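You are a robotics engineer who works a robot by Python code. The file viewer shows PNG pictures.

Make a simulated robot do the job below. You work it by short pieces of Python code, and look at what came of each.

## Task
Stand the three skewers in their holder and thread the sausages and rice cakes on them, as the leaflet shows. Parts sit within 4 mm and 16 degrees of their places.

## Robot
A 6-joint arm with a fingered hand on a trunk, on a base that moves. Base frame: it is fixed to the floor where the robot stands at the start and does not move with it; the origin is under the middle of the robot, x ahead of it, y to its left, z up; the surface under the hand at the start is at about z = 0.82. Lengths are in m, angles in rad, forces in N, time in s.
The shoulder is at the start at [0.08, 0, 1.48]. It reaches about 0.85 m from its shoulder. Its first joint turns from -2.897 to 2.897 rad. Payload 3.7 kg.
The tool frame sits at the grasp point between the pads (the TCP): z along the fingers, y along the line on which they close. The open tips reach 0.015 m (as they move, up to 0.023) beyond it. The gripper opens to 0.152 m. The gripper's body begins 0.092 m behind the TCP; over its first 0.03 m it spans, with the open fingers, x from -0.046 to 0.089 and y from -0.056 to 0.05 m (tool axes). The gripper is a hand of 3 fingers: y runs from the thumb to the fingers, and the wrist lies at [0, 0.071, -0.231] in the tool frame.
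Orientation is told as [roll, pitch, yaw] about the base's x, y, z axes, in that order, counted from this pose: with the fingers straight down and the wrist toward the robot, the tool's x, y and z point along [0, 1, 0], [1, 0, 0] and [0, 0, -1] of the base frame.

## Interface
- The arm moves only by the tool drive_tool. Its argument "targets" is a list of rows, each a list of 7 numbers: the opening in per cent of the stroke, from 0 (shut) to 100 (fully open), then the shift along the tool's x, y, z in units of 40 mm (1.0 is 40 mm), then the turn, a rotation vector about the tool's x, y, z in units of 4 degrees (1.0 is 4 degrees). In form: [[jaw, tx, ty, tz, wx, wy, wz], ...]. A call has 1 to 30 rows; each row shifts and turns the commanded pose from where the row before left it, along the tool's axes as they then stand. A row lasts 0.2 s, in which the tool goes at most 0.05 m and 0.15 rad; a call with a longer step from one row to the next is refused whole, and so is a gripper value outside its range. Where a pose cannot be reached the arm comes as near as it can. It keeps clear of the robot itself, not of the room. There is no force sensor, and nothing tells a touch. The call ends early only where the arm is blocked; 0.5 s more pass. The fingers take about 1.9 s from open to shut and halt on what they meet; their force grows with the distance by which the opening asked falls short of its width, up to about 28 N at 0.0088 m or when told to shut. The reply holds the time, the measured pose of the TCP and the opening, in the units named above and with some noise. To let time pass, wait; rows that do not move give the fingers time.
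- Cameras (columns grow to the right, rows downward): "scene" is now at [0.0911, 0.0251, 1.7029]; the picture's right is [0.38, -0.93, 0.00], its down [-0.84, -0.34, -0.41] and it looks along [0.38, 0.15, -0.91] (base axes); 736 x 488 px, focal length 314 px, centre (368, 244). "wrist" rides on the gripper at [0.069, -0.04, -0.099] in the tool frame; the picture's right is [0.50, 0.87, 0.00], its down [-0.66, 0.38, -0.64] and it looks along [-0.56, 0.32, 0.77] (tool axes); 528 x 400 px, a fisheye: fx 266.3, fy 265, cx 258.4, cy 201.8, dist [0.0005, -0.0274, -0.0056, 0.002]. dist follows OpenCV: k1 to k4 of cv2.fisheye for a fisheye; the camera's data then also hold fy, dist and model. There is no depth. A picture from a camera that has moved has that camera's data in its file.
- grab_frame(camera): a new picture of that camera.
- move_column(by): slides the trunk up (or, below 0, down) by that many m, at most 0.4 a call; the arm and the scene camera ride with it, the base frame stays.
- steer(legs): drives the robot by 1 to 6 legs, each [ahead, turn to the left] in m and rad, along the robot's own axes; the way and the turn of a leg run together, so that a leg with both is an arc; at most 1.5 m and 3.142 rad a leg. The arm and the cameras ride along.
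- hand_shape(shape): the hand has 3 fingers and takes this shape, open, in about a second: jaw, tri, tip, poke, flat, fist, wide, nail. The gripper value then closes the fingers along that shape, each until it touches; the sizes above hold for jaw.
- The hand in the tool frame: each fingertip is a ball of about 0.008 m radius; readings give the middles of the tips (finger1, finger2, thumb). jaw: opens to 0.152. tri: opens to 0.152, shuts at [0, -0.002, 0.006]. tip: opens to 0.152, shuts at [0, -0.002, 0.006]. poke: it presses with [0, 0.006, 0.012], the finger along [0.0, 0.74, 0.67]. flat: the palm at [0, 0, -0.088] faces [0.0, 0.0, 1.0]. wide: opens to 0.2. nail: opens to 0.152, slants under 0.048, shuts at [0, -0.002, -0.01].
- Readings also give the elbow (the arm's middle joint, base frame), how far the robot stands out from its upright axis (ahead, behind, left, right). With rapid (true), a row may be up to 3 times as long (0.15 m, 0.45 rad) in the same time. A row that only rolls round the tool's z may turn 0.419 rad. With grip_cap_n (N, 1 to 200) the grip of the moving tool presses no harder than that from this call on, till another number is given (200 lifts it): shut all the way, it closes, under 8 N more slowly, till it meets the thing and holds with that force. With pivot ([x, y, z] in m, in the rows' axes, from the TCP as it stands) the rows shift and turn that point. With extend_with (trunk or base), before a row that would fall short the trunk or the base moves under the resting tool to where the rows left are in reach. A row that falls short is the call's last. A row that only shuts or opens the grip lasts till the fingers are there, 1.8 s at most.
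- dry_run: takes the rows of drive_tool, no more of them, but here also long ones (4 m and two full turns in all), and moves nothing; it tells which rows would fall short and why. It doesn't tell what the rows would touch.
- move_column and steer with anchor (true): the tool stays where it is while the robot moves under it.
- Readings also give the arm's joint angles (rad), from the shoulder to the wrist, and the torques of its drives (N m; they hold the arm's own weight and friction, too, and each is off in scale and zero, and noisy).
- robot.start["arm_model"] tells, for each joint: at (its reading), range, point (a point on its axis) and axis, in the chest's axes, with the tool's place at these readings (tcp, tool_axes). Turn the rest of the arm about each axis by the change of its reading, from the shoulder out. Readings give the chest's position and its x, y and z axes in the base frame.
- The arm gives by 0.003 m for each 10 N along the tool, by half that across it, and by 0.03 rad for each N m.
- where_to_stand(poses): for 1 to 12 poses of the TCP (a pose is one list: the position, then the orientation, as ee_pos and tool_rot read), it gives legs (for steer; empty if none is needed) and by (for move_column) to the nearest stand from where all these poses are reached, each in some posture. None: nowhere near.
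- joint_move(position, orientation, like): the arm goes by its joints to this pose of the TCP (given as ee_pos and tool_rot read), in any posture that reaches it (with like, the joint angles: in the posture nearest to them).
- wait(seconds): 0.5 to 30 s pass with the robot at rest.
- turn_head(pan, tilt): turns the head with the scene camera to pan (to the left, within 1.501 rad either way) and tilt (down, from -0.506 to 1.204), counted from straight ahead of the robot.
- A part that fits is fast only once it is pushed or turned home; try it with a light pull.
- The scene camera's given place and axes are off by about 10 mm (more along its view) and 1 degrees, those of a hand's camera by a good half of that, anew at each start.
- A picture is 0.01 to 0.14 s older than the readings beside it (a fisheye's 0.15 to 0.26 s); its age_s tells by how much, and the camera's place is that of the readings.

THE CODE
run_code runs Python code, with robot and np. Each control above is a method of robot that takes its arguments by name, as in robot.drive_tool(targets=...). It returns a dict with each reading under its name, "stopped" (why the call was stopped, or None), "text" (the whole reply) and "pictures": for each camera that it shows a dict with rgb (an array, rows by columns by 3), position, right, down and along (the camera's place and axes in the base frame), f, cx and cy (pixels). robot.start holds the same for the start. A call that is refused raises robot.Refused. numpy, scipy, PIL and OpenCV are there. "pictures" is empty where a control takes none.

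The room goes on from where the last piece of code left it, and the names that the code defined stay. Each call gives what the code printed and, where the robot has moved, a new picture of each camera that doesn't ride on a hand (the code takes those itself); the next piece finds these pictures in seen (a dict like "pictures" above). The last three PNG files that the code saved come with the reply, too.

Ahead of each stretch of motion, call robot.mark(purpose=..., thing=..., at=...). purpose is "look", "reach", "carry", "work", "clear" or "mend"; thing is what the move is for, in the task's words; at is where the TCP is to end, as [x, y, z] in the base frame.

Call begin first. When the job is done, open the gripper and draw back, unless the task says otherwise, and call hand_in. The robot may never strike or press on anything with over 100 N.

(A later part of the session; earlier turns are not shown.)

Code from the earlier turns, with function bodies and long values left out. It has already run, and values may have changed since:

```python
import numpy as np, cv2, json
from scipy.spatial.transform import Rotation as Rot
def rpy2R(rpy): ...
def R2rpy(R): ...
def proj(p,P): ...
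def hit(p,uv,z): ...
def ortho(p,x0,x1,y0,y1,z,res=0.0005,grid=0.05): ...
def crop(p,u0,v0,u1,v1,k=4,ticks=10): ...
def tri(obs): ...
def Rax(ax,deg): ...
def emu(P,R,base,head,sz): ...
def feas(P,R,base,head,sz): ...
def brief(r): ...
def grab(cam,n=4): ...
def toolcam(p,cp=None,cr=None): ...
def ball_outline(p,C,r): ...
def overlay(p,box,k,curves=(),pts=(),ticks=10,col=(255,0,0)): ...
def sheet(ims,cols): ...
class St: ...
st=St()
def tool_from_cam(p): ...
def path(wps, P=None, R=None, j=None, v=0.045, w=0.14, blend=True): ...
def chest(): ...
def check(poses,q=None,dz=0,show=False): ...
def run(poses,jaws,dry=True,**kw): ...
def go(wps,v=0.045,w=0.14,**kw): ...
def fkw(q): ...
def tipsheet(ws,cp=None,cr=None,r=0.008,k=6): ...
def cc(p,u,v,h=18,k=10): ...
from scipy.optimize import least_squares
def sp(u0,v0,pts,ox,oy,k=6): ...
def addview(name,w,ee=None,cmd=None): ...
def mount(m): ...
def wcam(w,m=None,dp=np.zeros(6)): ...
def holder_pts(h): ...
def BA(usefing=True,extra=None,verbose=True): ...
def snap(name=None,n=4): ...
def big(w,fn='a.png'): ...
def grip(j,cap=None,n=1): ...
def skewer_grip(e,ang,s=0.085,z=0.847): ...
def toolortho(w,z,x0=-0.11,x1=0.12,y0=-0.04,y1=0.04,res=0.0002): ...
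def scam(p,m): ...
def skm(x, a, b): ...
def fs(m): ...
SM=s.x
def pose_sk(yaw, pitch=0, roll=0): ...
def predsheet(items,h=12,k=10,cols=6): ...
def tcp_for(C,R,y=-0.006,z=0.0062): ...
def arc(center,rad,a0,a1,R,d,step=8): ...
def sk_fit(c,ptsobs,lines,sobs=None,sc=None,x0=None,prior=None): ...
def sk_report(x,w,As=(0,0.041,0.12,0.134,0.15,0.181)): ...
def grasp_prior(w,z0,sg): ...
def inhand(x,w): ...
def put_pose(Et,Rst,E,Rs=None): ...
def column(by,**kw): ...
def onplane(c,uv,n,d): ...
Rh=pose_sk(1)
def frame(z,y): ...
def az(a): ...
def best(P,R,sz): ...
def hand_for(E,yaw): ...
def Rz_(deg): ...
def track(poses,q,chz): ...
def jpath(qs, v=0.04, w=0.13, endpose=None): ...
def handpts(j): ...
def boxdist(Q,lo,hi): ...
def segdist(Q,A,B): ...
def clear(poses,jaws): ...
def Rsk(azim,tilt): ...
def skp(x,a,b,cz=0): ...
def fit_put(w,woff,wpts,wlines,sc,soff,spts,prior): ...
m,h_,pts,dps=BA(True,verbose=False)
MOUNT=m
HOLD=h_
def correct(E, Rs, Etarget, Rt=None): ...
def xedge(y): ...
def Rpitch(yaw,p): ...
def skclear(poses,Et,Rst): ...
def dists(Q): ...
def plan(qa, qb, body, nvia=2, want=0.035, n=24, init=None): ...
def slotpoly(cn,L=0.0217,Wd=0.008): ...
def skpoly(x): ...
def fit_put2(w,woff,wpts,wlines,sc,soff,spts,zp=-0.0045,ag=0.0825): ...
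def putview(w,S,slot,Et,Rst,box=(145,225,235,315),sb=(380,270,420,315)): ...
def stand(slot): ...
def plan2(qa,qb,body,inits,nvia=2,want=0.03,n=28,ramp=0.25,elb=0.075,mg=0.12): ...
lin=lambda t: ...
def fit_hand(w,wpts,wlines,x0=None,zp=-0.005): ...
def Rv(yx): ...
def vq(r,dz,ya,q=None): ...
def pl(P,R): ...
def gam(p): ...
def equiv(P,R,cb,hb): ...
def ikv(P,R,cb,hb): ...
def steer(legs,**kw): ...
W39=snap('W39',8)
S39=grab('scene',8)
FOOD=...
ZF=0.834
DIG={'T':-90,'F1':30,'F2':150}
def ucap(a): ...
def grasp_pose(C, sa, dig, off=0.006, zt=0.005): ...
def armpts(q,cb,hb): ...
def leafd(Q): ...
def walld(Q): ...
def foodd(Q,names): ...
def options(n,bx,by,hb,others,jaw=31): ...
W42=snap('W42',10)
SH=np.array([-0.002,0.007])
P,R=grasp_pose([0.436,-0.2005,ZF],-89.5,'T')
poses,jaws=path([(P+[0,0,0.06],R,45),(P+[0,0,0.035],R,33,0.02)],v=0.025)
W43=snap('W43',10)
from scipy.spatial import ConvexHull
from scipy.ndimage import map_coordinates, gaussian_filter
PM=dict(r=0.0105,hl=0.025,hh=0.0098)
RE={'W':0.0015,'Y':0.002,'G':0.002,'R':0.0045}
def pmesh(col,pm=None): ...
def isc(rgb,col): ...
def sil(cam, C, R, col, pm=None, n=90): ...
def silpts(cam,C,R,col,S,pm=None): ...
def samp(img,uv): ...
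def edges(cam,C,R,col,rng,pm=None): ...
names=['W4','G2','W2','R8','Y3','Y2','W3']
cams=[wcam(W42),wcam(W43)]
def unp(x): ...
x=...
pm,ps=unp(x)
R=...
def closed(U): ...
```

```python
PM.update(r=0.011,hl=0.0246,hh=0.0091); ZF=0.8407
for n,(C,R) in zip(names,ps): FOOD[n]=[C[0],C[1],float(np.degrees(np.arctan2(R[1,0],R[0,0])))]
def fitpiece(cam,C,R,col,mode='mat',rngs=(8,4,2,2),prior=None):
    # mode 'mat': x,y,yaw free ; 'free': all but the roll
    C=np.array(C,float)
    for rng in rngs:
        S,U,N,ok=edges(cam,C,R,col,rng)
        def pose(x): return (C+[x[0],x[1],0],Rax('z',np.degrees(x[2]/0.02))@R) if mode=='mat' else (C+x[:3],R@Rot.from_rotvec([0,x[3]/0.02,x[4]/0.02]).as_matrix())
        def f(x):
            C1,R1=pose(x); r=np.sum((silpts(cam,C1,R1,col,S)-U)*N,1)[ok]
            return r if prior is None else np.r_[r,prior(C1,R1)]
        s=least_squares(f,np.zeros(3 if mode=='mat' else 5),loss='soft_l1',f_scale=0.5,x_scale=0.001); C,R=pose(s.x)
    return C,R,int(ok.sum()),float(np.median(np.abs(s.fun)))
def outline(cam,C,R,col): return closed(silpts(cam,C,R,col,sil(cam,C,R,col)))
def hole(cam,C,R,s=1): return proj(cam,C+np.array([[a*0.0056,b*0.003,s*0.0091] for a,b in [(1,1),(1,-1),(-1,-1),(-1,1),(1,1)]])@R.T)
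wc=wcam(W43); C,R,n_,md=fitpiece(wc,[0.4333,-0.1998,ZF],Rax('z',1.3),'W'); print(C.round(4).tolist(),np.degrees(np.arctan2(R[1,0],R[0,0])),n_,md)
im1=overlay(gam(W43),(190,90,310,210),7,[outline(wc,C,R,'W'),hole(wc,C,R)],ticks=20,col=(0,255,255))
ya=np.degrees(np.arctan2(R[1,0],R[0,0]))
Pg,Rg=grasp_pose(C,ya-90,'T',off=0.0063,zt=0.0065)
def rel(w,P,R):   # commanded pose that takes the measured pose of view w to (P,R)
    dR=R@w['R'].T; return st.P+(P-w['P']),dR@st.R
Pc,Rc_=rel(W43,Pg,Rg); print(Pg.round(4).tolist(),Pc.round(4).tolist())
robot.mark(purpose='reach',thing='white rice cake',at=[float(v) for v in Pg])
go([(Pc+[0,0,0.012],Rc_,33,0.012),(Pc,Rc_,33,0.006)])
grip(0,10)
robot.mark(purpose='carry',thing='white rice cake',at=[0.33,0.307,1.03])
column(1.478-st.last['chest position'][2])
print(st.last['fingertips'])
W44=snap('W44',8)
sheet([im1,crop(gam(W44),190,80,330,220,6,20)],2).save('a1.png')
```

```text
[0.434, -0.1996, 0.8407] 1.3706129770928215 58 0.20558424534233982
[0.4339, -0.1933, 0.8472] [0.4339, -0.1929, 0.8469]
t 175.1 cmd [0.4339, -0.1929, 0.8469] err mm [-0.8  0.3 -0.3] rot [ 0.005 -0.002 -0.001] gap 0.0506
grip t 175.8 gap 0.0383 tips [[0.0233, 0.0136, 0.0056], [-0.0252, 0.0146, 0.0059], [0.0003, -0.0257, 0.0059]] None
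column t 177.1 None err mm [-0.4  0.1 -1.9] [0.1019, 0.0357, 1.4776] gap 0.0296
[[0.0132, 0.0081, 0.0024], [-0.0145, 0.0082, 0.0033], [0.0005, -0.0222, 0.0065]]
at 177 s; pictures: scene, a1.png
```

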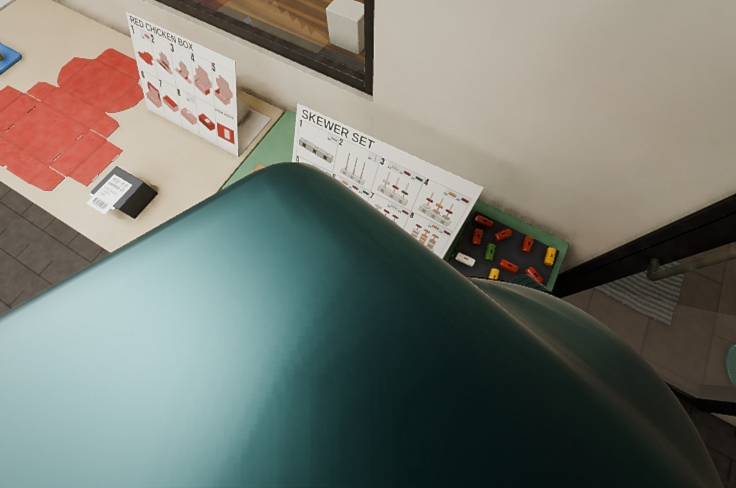

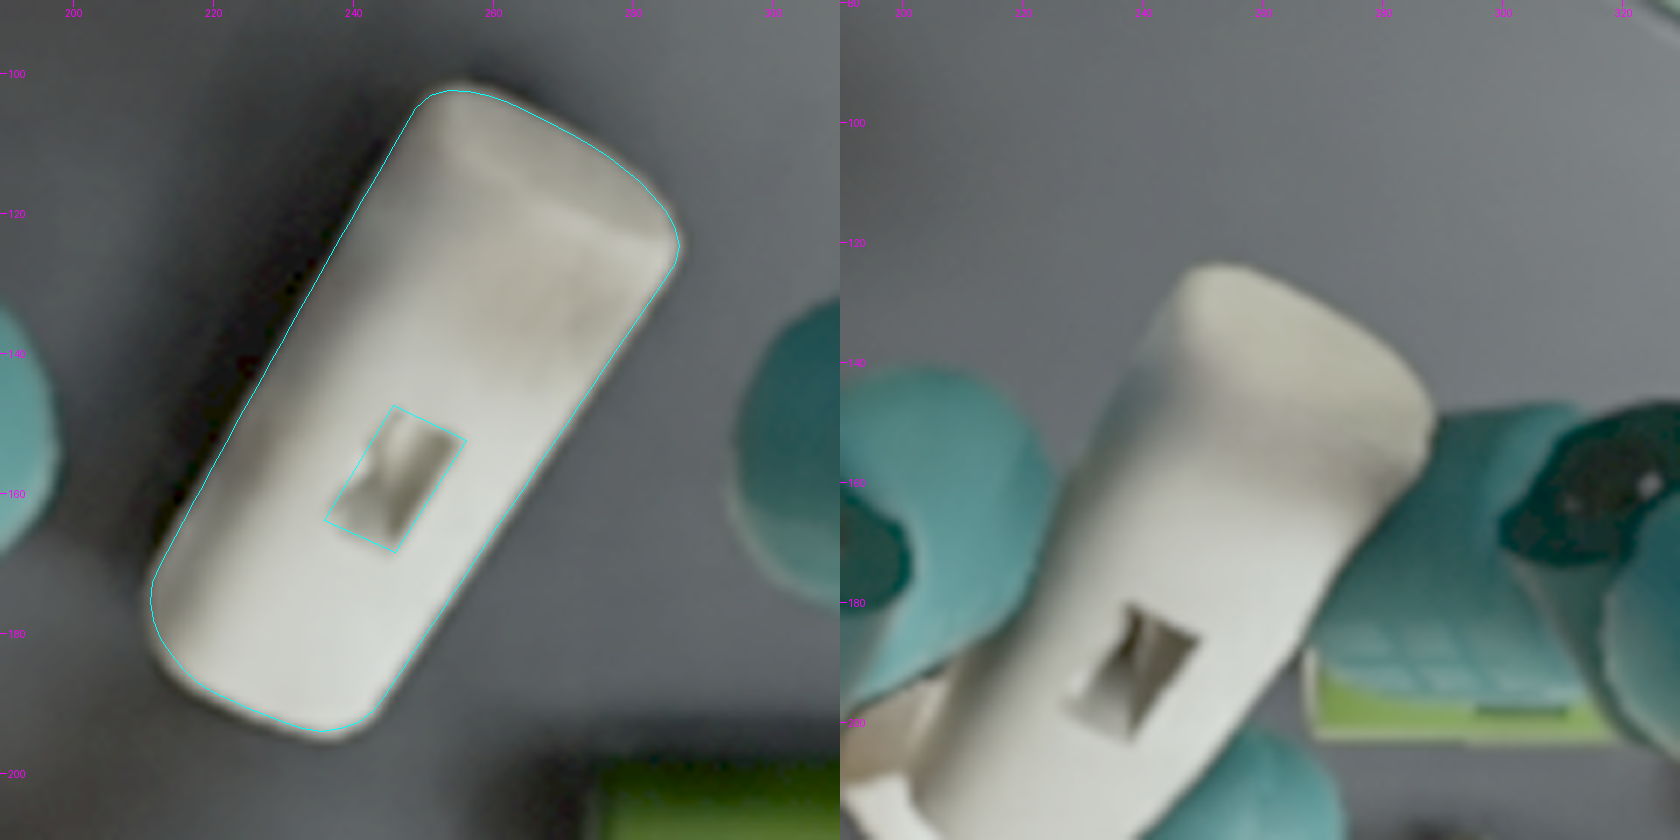

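```python
W45=snap('W45',8); print(st.last['fingertips'],st.last['finger_gap'],st.last['text'][-600:])
tc=toolcam(W45,*mount(MOUNT))
Cp=np.array([0,-0.007,0.005]); Rp=np.diag([1.,-1,-1])
sheet([crop(gam(W45),170,100,330,270,6,20),overlay(gam(W45),(170,100,330,270),6,[outline(tc,Cp,Rp,'W'),hole(tc,Cp,Rp)],ticks=20,col=(255,0,0))],2).save('a2.png')
```

```text
[[0.0132, 0.0081, 0.0024], [-0.0145, 0.0082, 0.0033], [0.0005, -0.0222, 0.0065]] 0.0296 l_rot: [0.0, -0.004, 1.592]
finger_gap: 0.0296
shape: jaw
fingertips: [[0.0132, 0.0081, 0.0024], [-0.0145, 0.0082, 0.0033], [0.0005, -0.0222, 0.0065]]
joint angles: [0.105, -0.038, 0.0, 1.738, -0.614, -1.368, -2.035]
joint torques: [0.35, 4.14, -0.55, 3.64, -0.68, 0.09, -0.37]
elbow: [0.194, -0.0051, 1.1378]
trunk travel left (down, up): [-0.839, 0.001]
robot x, y, heading: [0.1041, 0.0341, -0.364]
stands out: [0.443, 0.268, 0.304, 0.304]
chest position: [0.1019, 0.0357, 1.4776]
chest axes: [[0.9341, -0.357, -0.0001], [0.357, 0.9341, 0.0], [0.0001, -0.0001, 1.0]]
head pan, tilt: [0.949, 1.199]
at 177 s; pictures: a2.png
```

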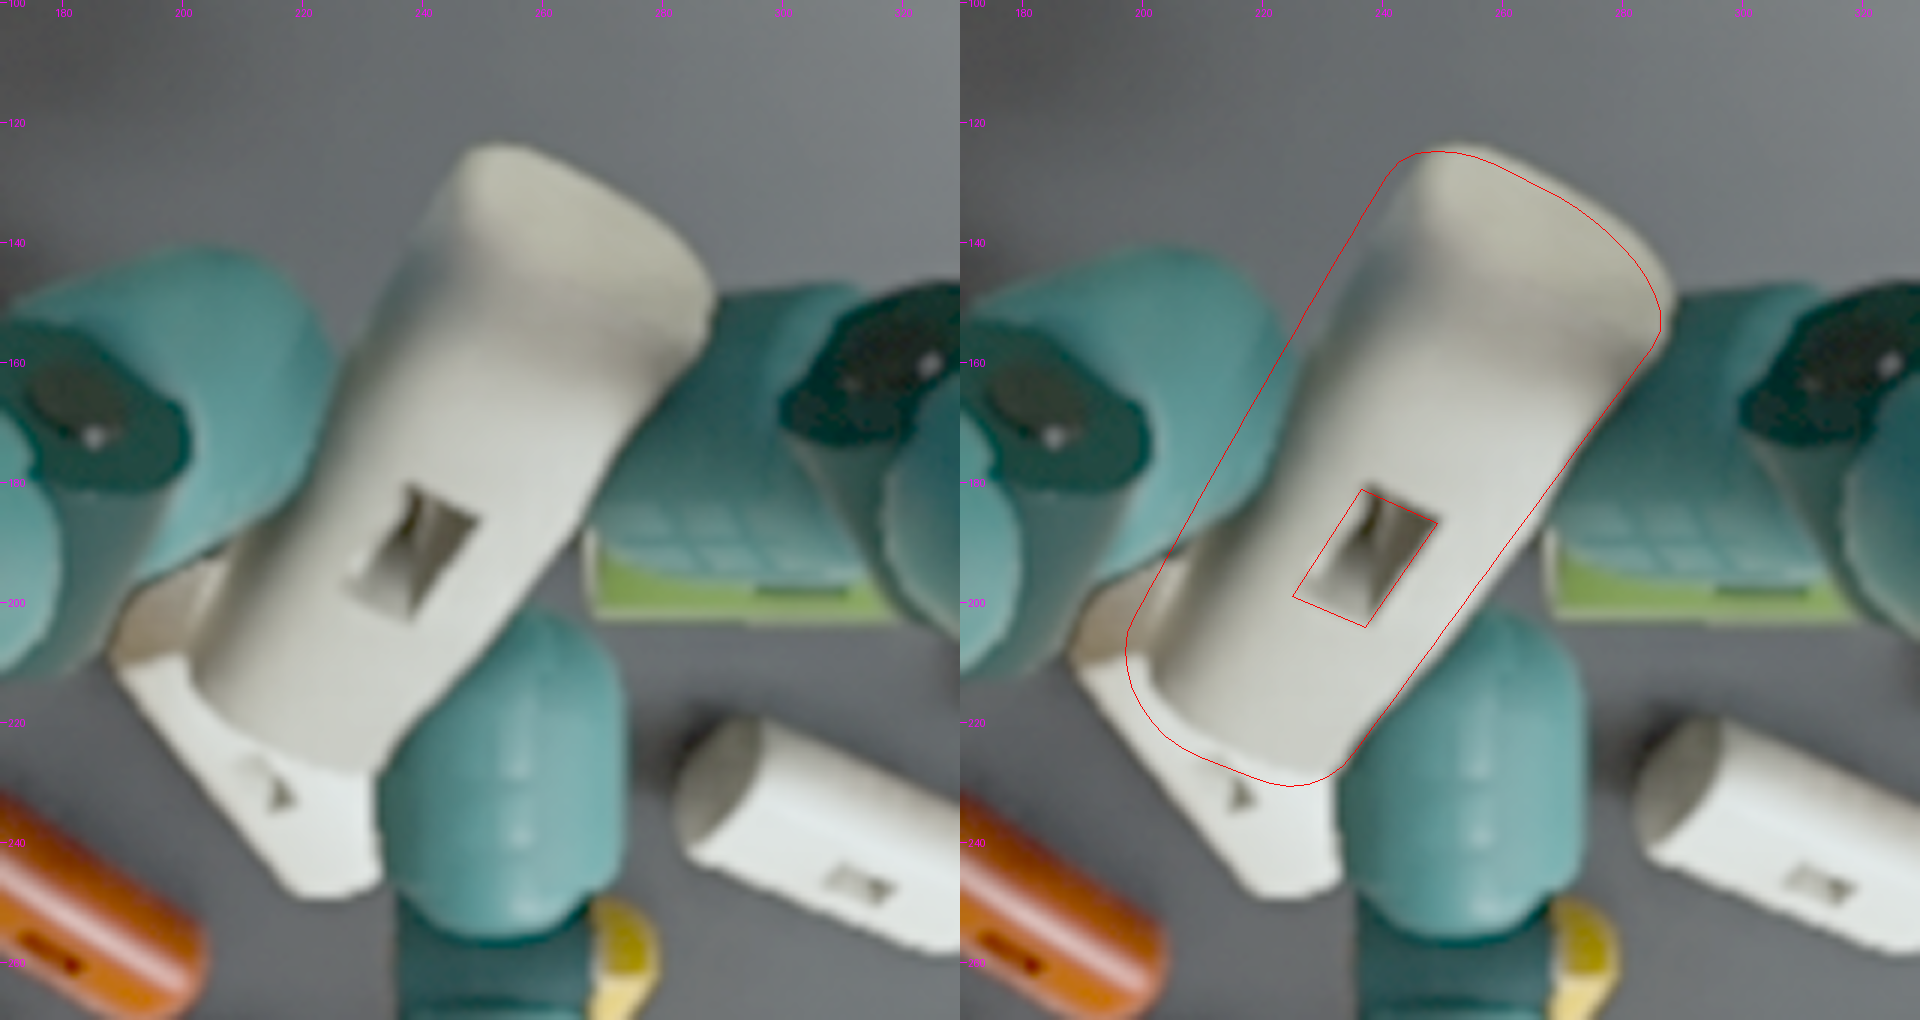

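```python
YH=np.degrees(HOLD[3]); Rth=Rv(270+YH)
PL=np.array([0.350,0.232,1.036])
poses,jaws=path([([0.435,-0.15,0.945],Rv(190),0),([0.425,-0.02,1.005],Rv(225),0),([0.39,0.12,1.036],Rv(258),0),(PL,Rth,0)],v=0.04,w=0.13)
print(check(poses,show=False),clear(poses,22),len(poses))
robot.mark(purpose='carry',thing='white rice cake',at=[0.332,0.307,1.03])
run(poses,jaws,grip_cap_n=5)
st.last=robot.wait(seconds=0.5); print(st.last['fingertips'])
W46=snap('W46',10); wc=wcam(W46)
overlay(gam(W46),(0,0,528,400),3,[proj(wc,skpoly(stand(s))) for s in('h1','h2','h3')]+[proj(wc,slotpoly(pts[s])) for s in('h1','h2','h3')],ticks=20).save('a3.png')
```

```text
{'margin': np.float64(0.14), 'maxstep': np.float64(0.16), 'elbowz': np.float64(1.135), 'q': array([-1.5 , -0.06,  0.  ,  2.29, -0.62, -1.8 , -2.35])} {'table': (96.5, 0, 9), 'holder': (155.9, 8, 9), 'leaflet': (86.2, 5, 9), 'A': (15.2, 11, 0), 'B': (13.4, 12, 9), 'C': (45.7, 13, 10)} 14
t 180.4 cmd [0.35, 0.232, 1.036] err mm [-0.4 -0.6 -1. ] rot [ 0.004 -0.002  0.002] gap 0.0289
[[0.0139, 0.0084, 0.0032], [-0.0159, 0.0089, 0.0024], [0.0003, -0.023, 0.0064]]
at 181 s; pictures: scene, a3.png
```

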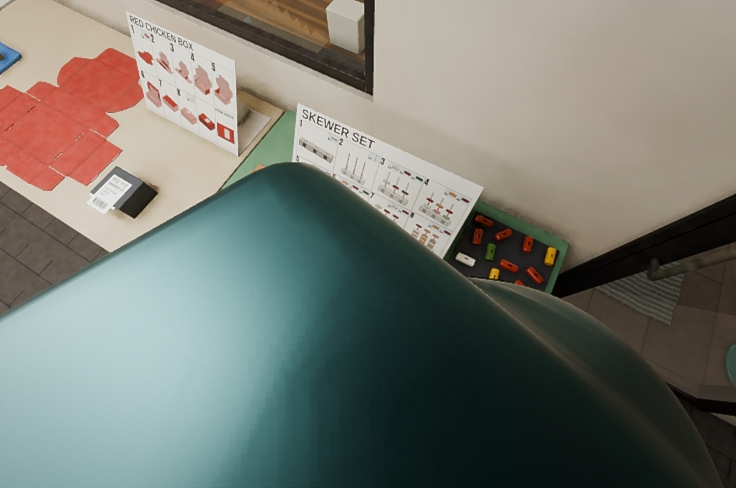

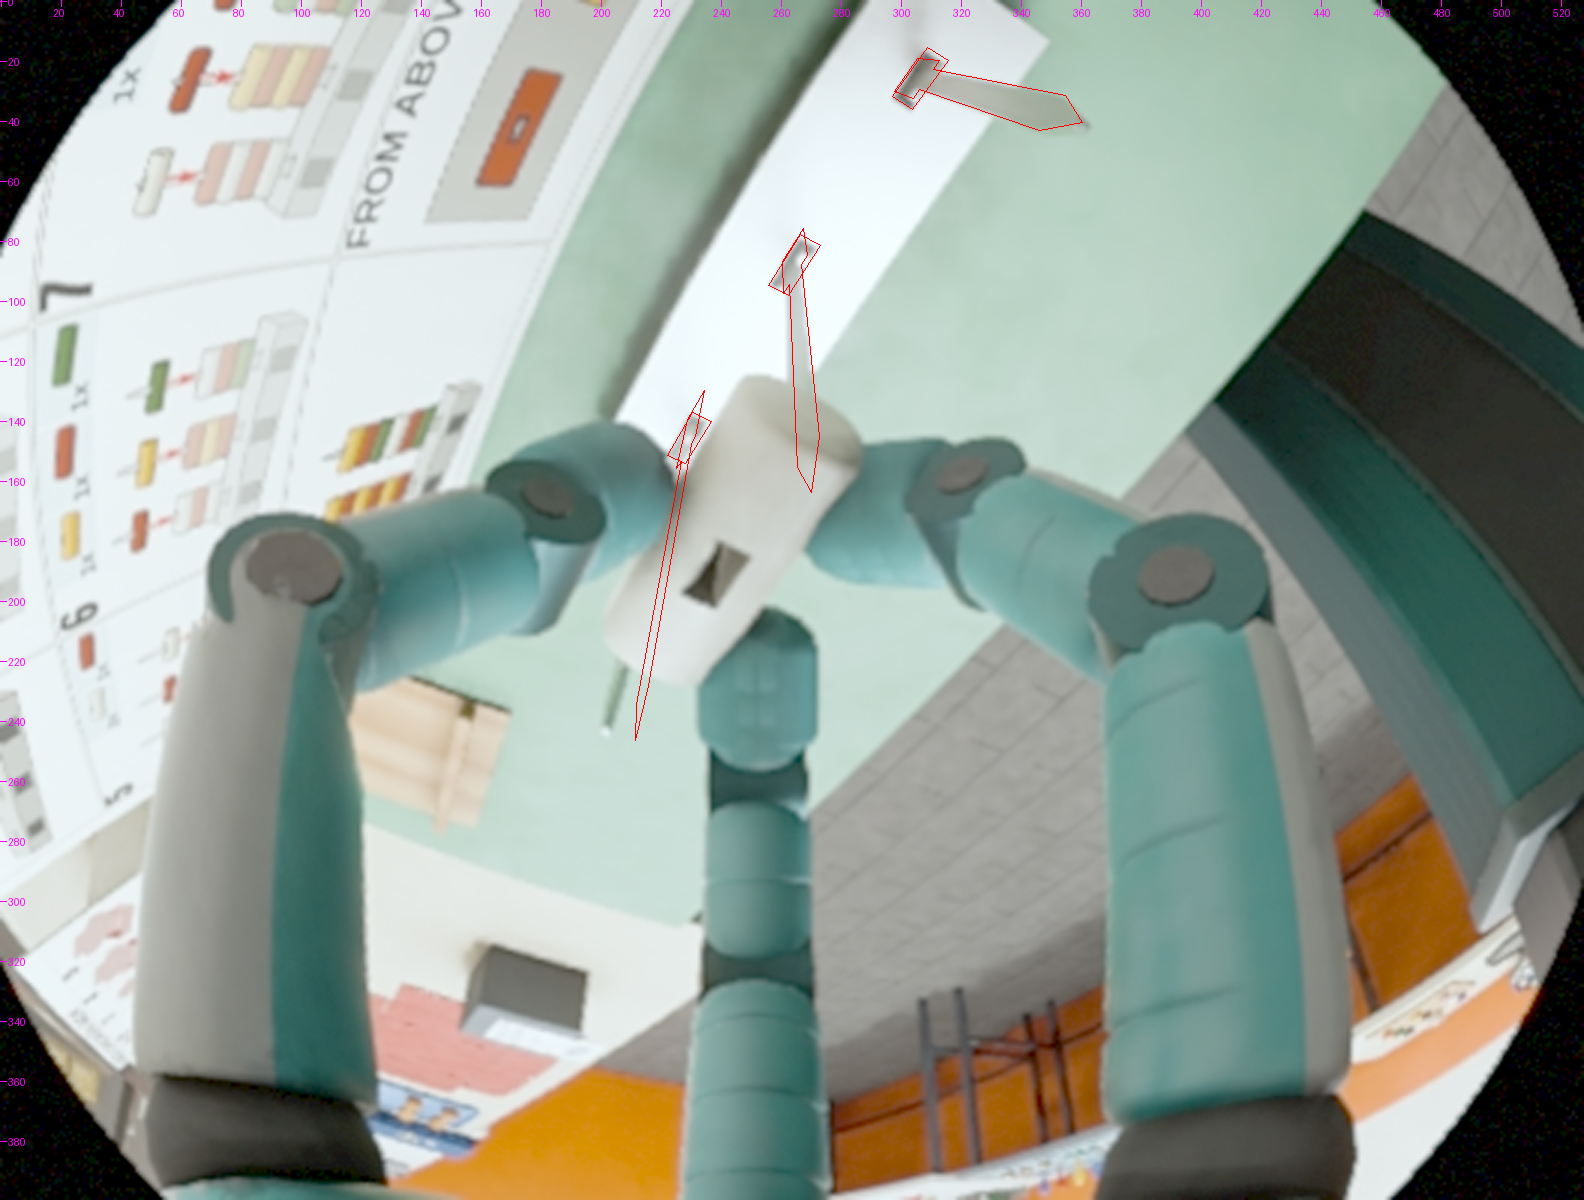

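```python
tc=toolcam(W46,*mount(MOUNT))
sheet([crop(W46,185,215,225,255,14,5),crop(W46,335,20,375,60,14,5),crop(W46,218,170,258,210,14,5),overlay(W46,(245,68,285,108),14,[proj(wc,slotpoly(pts['h2']))],ticks=5),overlay(W46,(287,5,327,45),14,[proj(wc,slotpoly(pts['h3']))],ticks=5),overlay(W46,(210,125,250,165),14,[proj(wc,slotpoly(pts['h1']))],ticks=5)],3).save('a4.png')
for uv in [(201.3,243.7),(362.5,41.5)]:
    for z in (1.006,1.008): print(uv,z,hit(wc,np.array(uv),z).round(4).tolist())
print([pts[s].round(4).tolist() for s in('h1','h2','h3')])
```

```text
(201.3, 243.7) 1.006 [0.3425, 0.3107, 1.006]
(201.3, 243.7) 1.008 [0.3433, 0.3084, 1.008]
(362.5, 41.5) 1.006 [0.3442, 0.1476, 1.006]
(362.5, 41.5) 1.008 [0.3449, 0.1479, 1.008]
[[0.3356, 0.3078, 0.8563], [0.3406, 0.2279, 0.8563], [0.3457, 0.148, 0.8563]]
at 181 s; pictures: a4.png
```

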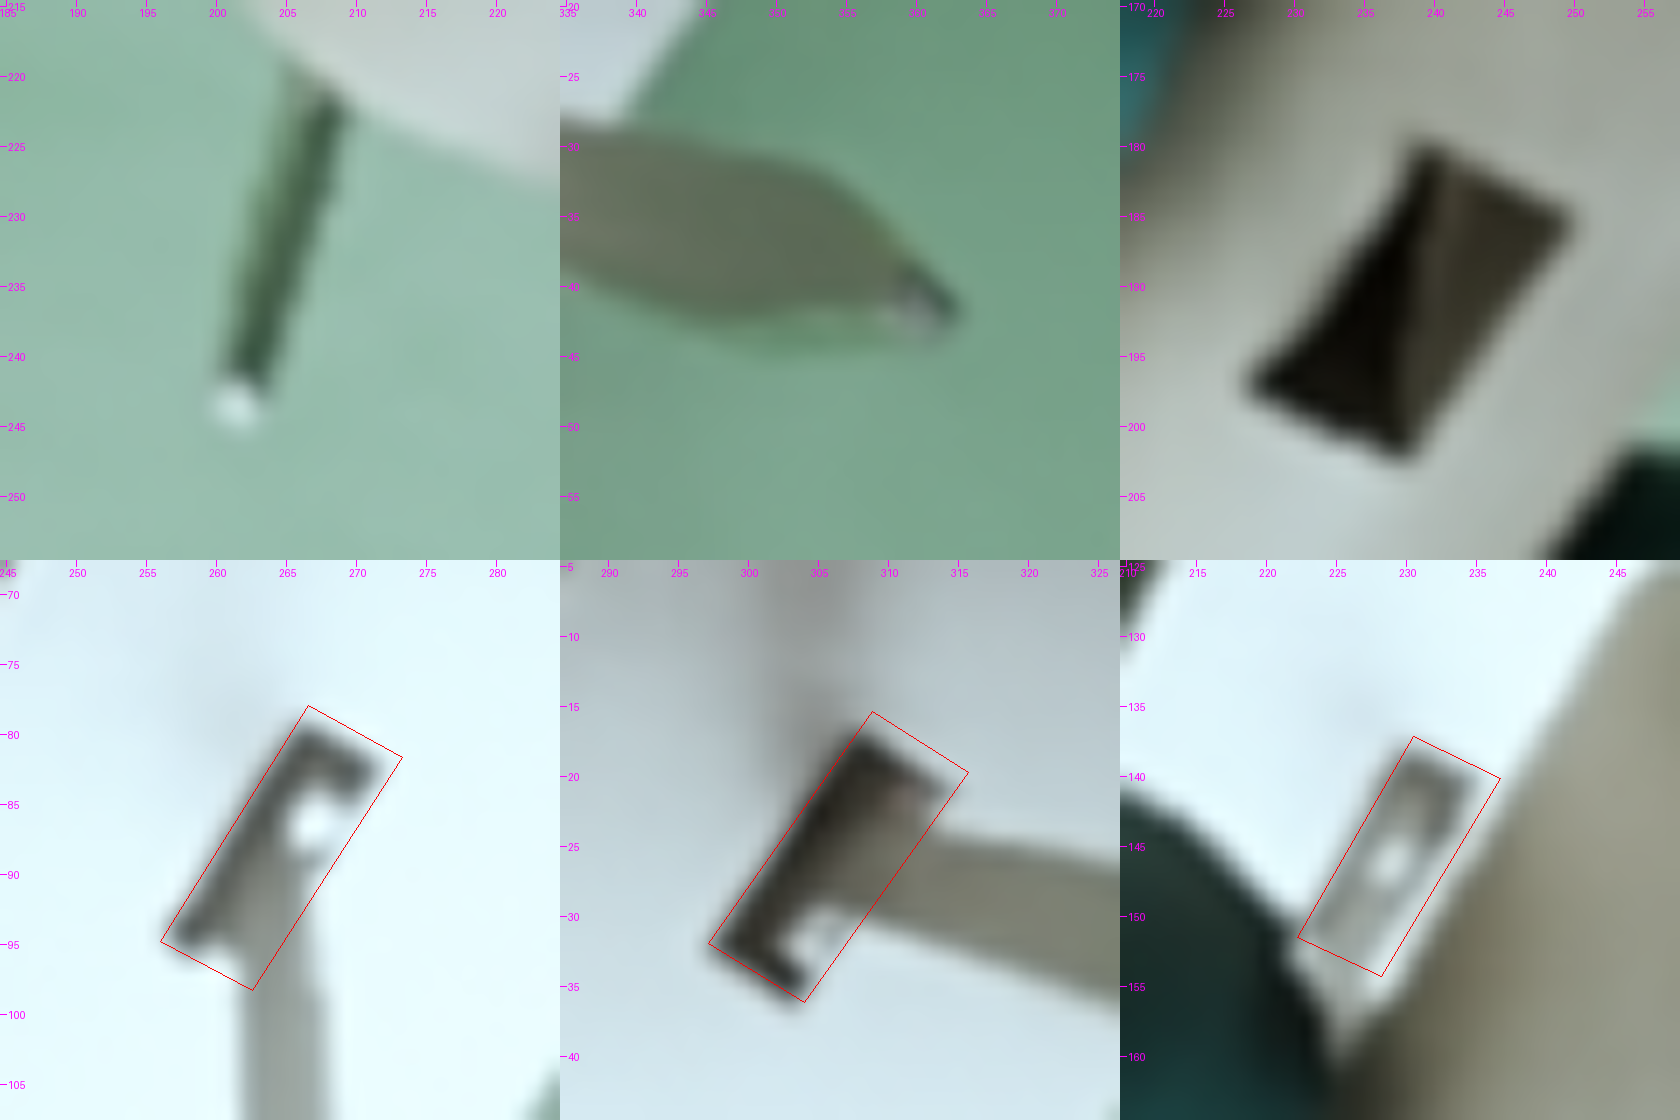

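```python
print(tri([wcam(W39),scam(S39,SM),wcam(W46)],[(365,25),(329.3,247.5),(201.3,243.7)]))
def fithand(w,col,corners,dig='T',zp=0.005):
    # piece pose in the tool frame from the slot's corners (order as hole()) and the outline
    tc=toolcam(w,*mount(MOUNT)); u=ucap(DIG[dig]); R0_=np.array([np.cross(u,[0,0,-1.]),u,[0,0,-1.]]).T
    x=np.r_[u*0.0068+[0,0,zp],0,0,0]
    def pose(x): return x[:3],R0_@Rot.from_rotvec(x[3:]/0.02).as_matrix()
    for rng in (6,3,2):
        C,R=pose(x); S,U,N,ok=edges(tc,C,R,col,rng); M=pmesh(col); ax_=(M[S[0]]*(1-S[2][:,None])+M[S[1]]*S[2][:,None])[:,0]; ok&=np.abs(ax_)>0.018
        def f(x):
            C,R=pose(x); Hh=hole(tc,C,R)[:4]; k=[np.linalg.norm(Hh-cn,axis=1).argmin() for cn in corners]
            return np.r_[np.sum((silpts(tc,C,R,col,S)-U)*N,1)[ok]*0.4,(Hh[k]-corners).ravel()/0.6,(x[2]-zp)/0.0008,x[3]/0.02/0.08,x[4]/0.02/0.04]
        s=least_squares(f,x,loss='soft_l1',f_scale=0.7,x_scale=0.001); x=s.x
    C,R=pose(x); print('in hand mm',(C*1000).round(1),'roll,pitch,yaw',np.degrees(x[3:]/0.02).round(1),'n',ok.sum(),'bottom',((C-R[:,2]*0.0091)*1000).round(1))
    return C,R
Ch,Rh=fithand(W46,'W',np.array([(239.3,179.7),(250.3,185.5),(238.5,202.7),(226.3,197)]))
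TIP={'h1':np.array([0.343,0.3093,1.0073]),'h2':pts['h2']+[0.0005,0.0003,0.151],'h3':np.array([0.3448,0.1478,1.0073])}
def thread_pose(Ch,Rh,tip,Rn,gap,level=1.0):
    # hand pose near Rn that puts the piece level and along the holder, its bottom 'gap' above the tip
    Rw=Rn@Rh; sx=np.sign(Rw[:,0]@az(YH+90)); Rt=Rax('z',YH+90*sx)
    rv=Rot.from_matrix(Rt@Rw.T).as_rotvec(); rv[:2]*=level; R=Rot.from_rotvec(rv).as_matrix()@Rn
    return tip+[0,0,gap]-R@(Ch-Rh[:,2]*0.0091),R
Pt,Rt=thread_pose(Ch,Rh,TIP['h1'],Rth,0.004,0.7); print(Pt,R2rpy(Rt))
Pc,Rc_=rel(W46,Pt,Rt)
poses,jaws=path([(Pc+[0,-0.01,0.008],Rc_,0),(Pc,Rc_,0,0.008)],v=0.025); print(check(poses))
run(poses,jaws)
st.last=robot.wait(seconds=0.5); print(st.last['fingertips'])
W47=snap('W47',10); wc=wcam(W47); tc=toolcam(W47,*mount(MOUNT))
def leanx(slot,tip):
    E=pts[slot]+[0.0006,0.0003,-0.030]; a=(tip-E)/np.linalg.norm(tip-E); b=np.cross(np.cross(a,az(YH+90)),a); b/=np.linalg.norm(b)
    return np.r_[tip-a*0.181,Rot.from_matrix(np.array([a,b,np.cross(a,b)]).T).as_rotvec()]
box=(195,60,305,235)
sheet([crop(W47,*box,6,10),overlay(W47,box,6,[proj(wc,skpoly(leanx('h1',TIP['h1']))),outline(tc,Ch,Rh,'W'),hole(tc,Ch,Rh),hole(tc,Ch,Rh,-1)])],2).save('a5.png')
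```

```text
Traceback (most recent call last):
  File "code122", line 1, in <module>
    print(tri([wcam(W39),scam(S39,SM),wcam(W46)],[(365,25),(329.3,247.5),(201.3,243.7)]))
          ~~~^^^^^^^^^^^^^^^^^^^^^^^^^^^^^^^^^^^^^^^^^^^^^^^^^^^^^^^^^^^^^^^^^^^^^^^^^^^
TypeError: tri() takes 1 positional argument but 2 were given
at 181 s; pictures: none, as the robot has not moved
```

```python
def tri2(obs):
    s=least_squares(lambda X:np.concatenate([np.ravel(proj(c_,X))-uv for c_,uv in obs]),np.array([0.34,0.25,1.0]),x_scale=0.01); return s.x.round(4).tolist(),s.fun.round(1)
print(tri2([(wcam(W39),(365,25)),(scam(S39,SM),(329.3,247.5)),(wcam(W46),(201.3,243.7))]))
def fithand(w,col,corners,dig='T',zp=0.005):
    # piece pose in the tool frame from the slot's corners and the outline
    tc=toolcam(w,*mount(MOUNT)); u=ucap(DIG[dig]); R0_=np.array([np.cross(u,[0,0,-1.]),u,[0,0,-1.]]).T
    x=np.r_[u*0.0068+[0,0,zp],0,0,0]
    def pose(x): return x[:3],R0_@Rot.from_rotvec(x[3:]/0.02).as_matrix()
    for rng in (6,3,2):
        C,R=pose(x); S,U,N,ok=edges(tc,C,R,col,rng); M=pmesh(col); ax_=(M[S[0]]*(1-S[2][:,None])+M[S[1]]*S[2][:,None])[:,0]; ok&=np.abs(ax_)>0.018
        def f(x):
            C,R=pose(x); Hh=hole(tc,C,R)[:4]; k=[np.linalg.norm(Hh-cn,axis=1).argmin() for cn in corners]
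            return np.r_[np.sum((silpts(tc,C,R,col,S)-U)*N,1)[ok]*0.4,(Hh[k]-corners).ravel()/0.6,(x[2]-zp)/0.0008,x[3]/0.02/0.08,x[4]/0.02/0.04]
        s=least_squares(f,x,loss='soft_l1',f_scale=0.7,x_scale=0.001); x=s.x
    C,R=pose(x); print('in hand mm',(C*1000).round(1),'roll,pitch,yaw',np.degrees(x[3:]/0.02).round(1),'n',ok.sum(),'bottom',((C-R[:,2]*0.0091)*1000).round(1))
    return C,R
Ch,Rh=fithand(W46,'W',np.array([(239.3,179.7),(250.3,185.5),(238.5,202.7),(226.3,197)]))
TIP={'h1':np.array([0.343,0.3093,1.0073]),'h2':pts['h2']+[0.0005,0.0003,0.151],'h3':np.array([0.3448,0.1478,1.0073])}
def thread_pose(Ch,Rh,tip,Rn,gap,level=1.0):
    # hand pose near Rn that puts the piece level and along the holder, its bottom 'gap' above the tip
    Rw=Rn@Rh; sx=np.sign(Rw[:,0]@az(YH+90)); Rt=Rax('z',YH+90*sx)
    rv=Rot.from_matrix(Rt@Rw.T).as_rotvec(); rv[:2]*=level; R=Rot.from_rotvec(rv).as_matrix()@Rn
    return tip+[0,0,gap]-R@(Ch-Rh[:,2]*0.0091),R
Pt,Rt=thread_pose(Ch,Rh,TIP['h1'],Rth,0.004,0.7); print(Pt,R2rpy(Rt))
Pc,Rc_=rel(W46,Pt,Rt)
poses,jaws=path([(Pc+[0,-0.01,0.008],Rc_,0),(Pc,Rc_,0,0.008)],v=0.025); print(check(poses))
run(poses,jaws)
st.last=robot.wait(seconds=0.5); print(st.last['fingertips'])
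W47=snap('W47',10); wc=wcam(W47); tc=toolcam(W47,*mount(MOUNT))
def leanx(slot,tip):
    E=pts[slot]+[0.0006,0.0003,-0.030]; a=(tip-E)/np.linalg.norm(tip-E); b=np.cross(np.cross(a,az(YH+90)),a); b/=np.linalg.norm(b)
    return np.r_[tip-a*0.181,Rot.from_matrix(np.array([a,b,np.cross(a,b)]).T).as_rotvec()]
box=(195,60,305,235)
sheet([crop(W47,*box,6,10),overlay(W47,box,6,[proj(wc,skpoly(leanx('h1',TIP['h1']))),outline(tc,Ch,Rh,'W'),hole(tc,Ch,Rh),hole(tc,Ch,Rh,-1)])],2).save('a5.png')
```

```text
([0.3433, 0.3082, 1.0072], array([-0.1, -0.7,  0.5, -1.2,  0.3, -1.1]))
in hand mm [ 1.  -6.3  5.6] roll,pitch,yaw [-1.9 -1.8 -0.4] n 25 bottom [ 1.2 -6.  14.7]
[0.337 0.31  1.026] [-0.022  0.023 -3.072]
{'margin': np.float64(0.2), 'maxstep': np.float64(0.06), 'elbowz': np.float64(1.137), 'q': array([-1.66,  0.1 ,  0.  ,  2.05, -0.68, -1.78, -2.19])}
t 182.3 cmd [0.337, 0.3101, 1.0263] err mm [-1.4 -0.9 -0.3] rot [-0.004 -0.001  0.006] gap 0.0289
[[0.0139, 0.0084, 0.0032], [-0.0159, 0.0089, 0.0024], [0.0003, -0.023, 0.0064]]
at 183 s; pictures: scene, a5.png
```

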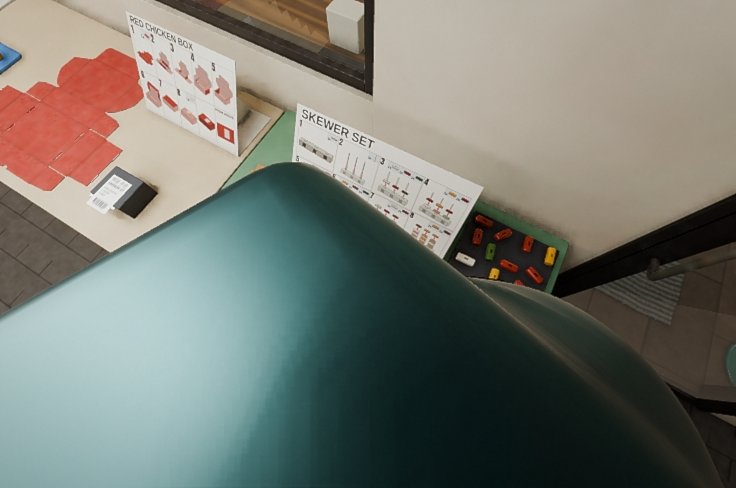

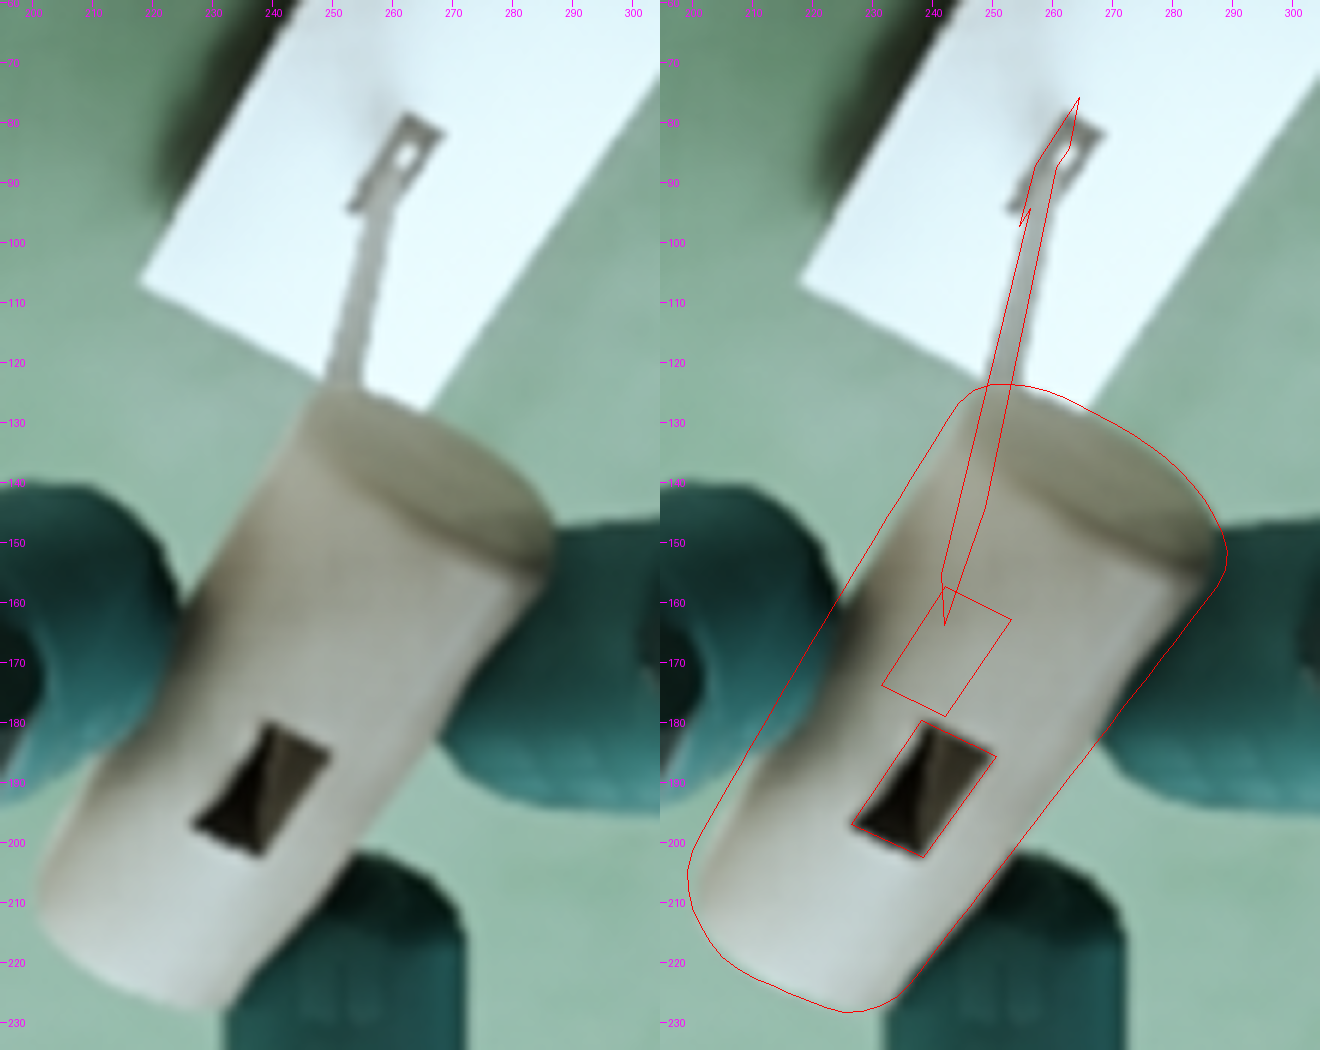

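```python
robot.mark(purpose='work',thing='white rice cake',at=[float(v) for v in st.P+[-0.001,0,-0.028]])
go([(st.P+[0,-0.0005,-0.012],None,0,0.003),(st.P+[-0.001,-0.0007,-0.028],None,0,0.005)])
st.last=robot.wait(seconds=0.5); print(st.last['fingertips'],st.last['joint torques'])
W48=snap('W48',8); wc=wcam(W48)
sheet([crop(W48,*box,6,10),overlay(W48,box,6,[proj(wc,skpoly(leanx('h1',TIP['h1']))),outline(tc,Ch,Rh,'W'),hole(tc,Ch,Rh),hole(tc,Ch,Rh,-1)])],2).save('a6.png')
```

```text
t 184.7 cmd [0.336, 0.3094, 0.9983] err mm [-0.8 -0.7  0.6] rot [-0.002 -0.002  0.004] gap 0.0289
[[0.0139, 0.0084, 0.0032], [-0.0159, 0.0089, 0.0024], [0.0003, -0.023, 0.0064]] [0.92, 5.63, -0.5, 2.99, -0.71, 0.22, -0.14]
at 185 s; pictures: scene, a6.png
```

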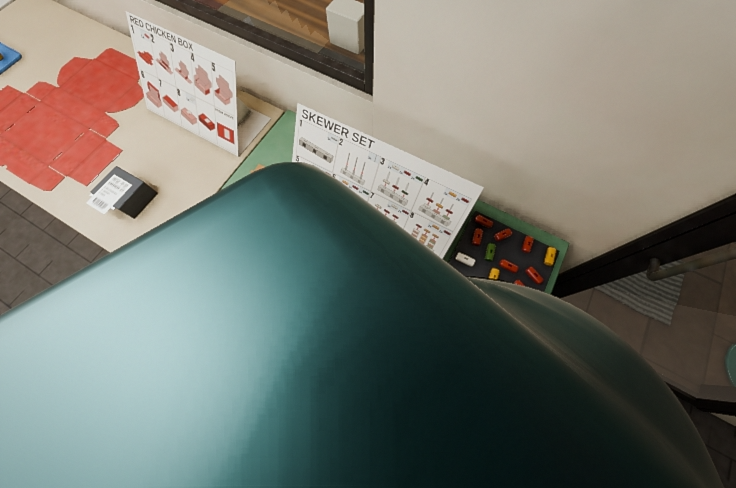

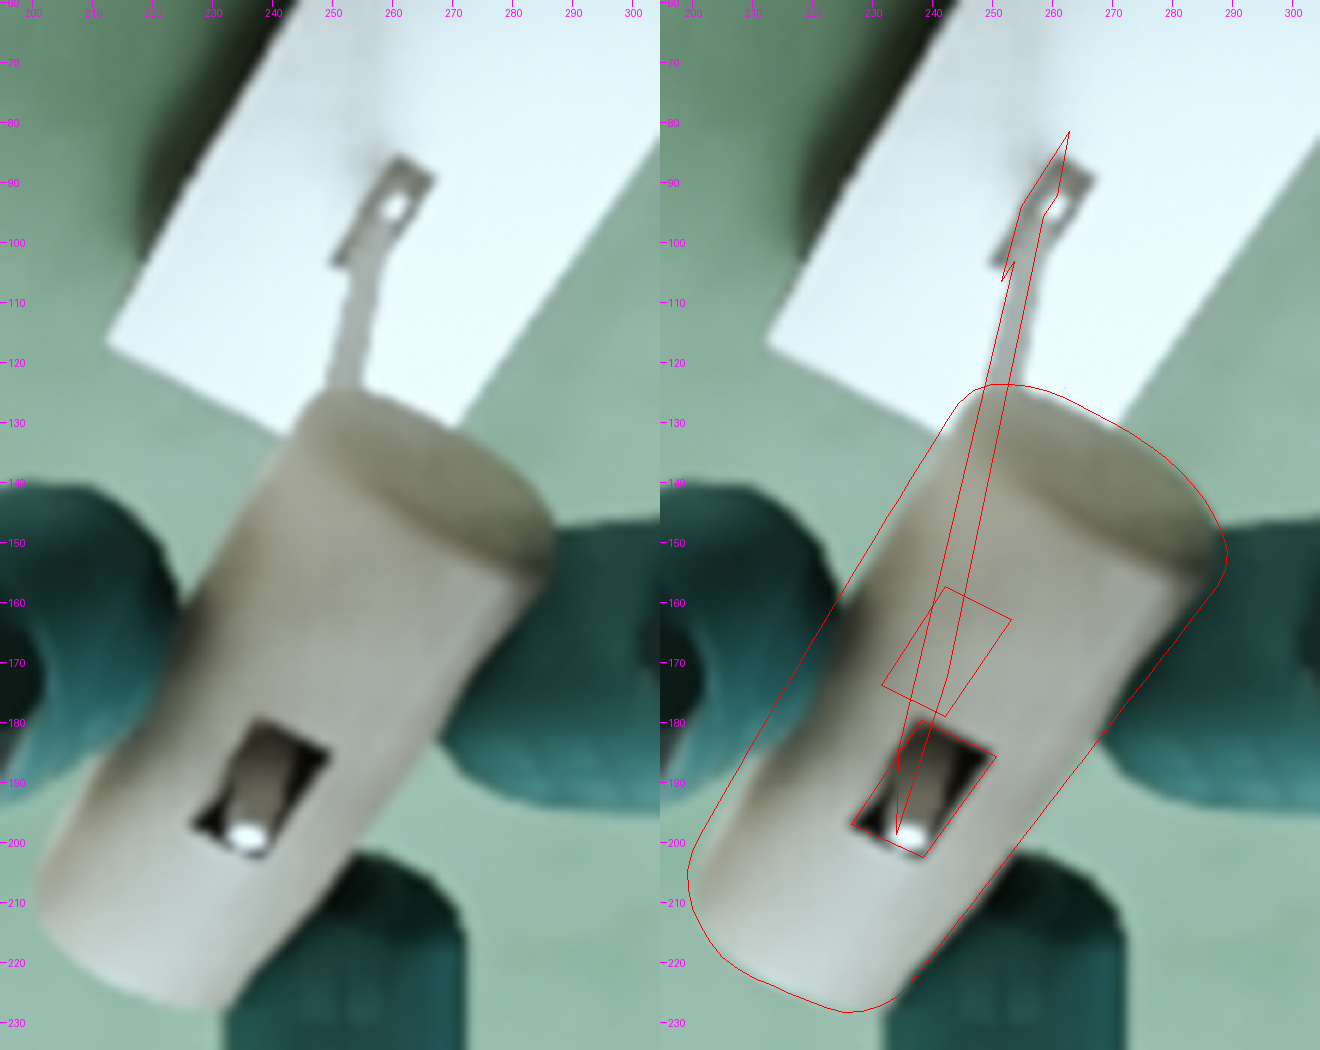

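```python
AXS={s:pts[s]+[0.0007,0.0003,0] for s in('h1','h2','h3')}
Pd=np.r_[AXS['h1'][:2],0.0]-W48['R']@Ch; Pd[2]=0.928
Pc,_=rel(W48,Pd,W48['R']); print(Pc-st.P)
robot.mark(purpose='work',thing='white rice cake',at=[float(v) for v in Pd])
go([(st.P+(Pc-st.P)*[0.3,0.3,0.2],None,0,0.007),(Pc,None,0,0.014)])
print(st.last['fingertips']); Wa=grab('wrist',3)
robot.mark(purpose='clear',thing='white rice cake',at=[float(v) for v in Pd])
grip(32)
st.last=robot.wait(seconds=0.5)
W49=snap('W49',8); wc=wcam(W49)
def seat(slot,k): return np.r_[AXS[slot][:2],0.8563+0.0115+0.0091+0.0182*k],Rax('z',YH+90)
box2=(150,60,350,330)
sheet([crop(gam(Wa),*box2,4,20),overlay(gam(W49),box2,4,[proj(wc,skpoly(stand('h1'))),outline(wc,*seat('h1',0),'W')],ticks=20)],2).save('a7.png')
```

```text
[-0.005 -0.    -0.07 ]
t 187.1 cmd [0.3306, 0.3089, 0.9278] err mm [-0.9 -0.4 -1.8] rot [-0.002 -0.002  0.004] gap 0.0289
[[0.0139, 0.0084, 0.0032], [-0.0159, 0.0089, 0.0024], [0.0003, -0.023, 0.0064]]
grip t 188.6 gap 0.0468 tips [[0.0269, 0.0159, 0.006], [-0.0274, 0.0159, 0.0066], [-0.0009, -0.0325, 0.0072]] None
at 189 s; pictures: scene, a7.png
```

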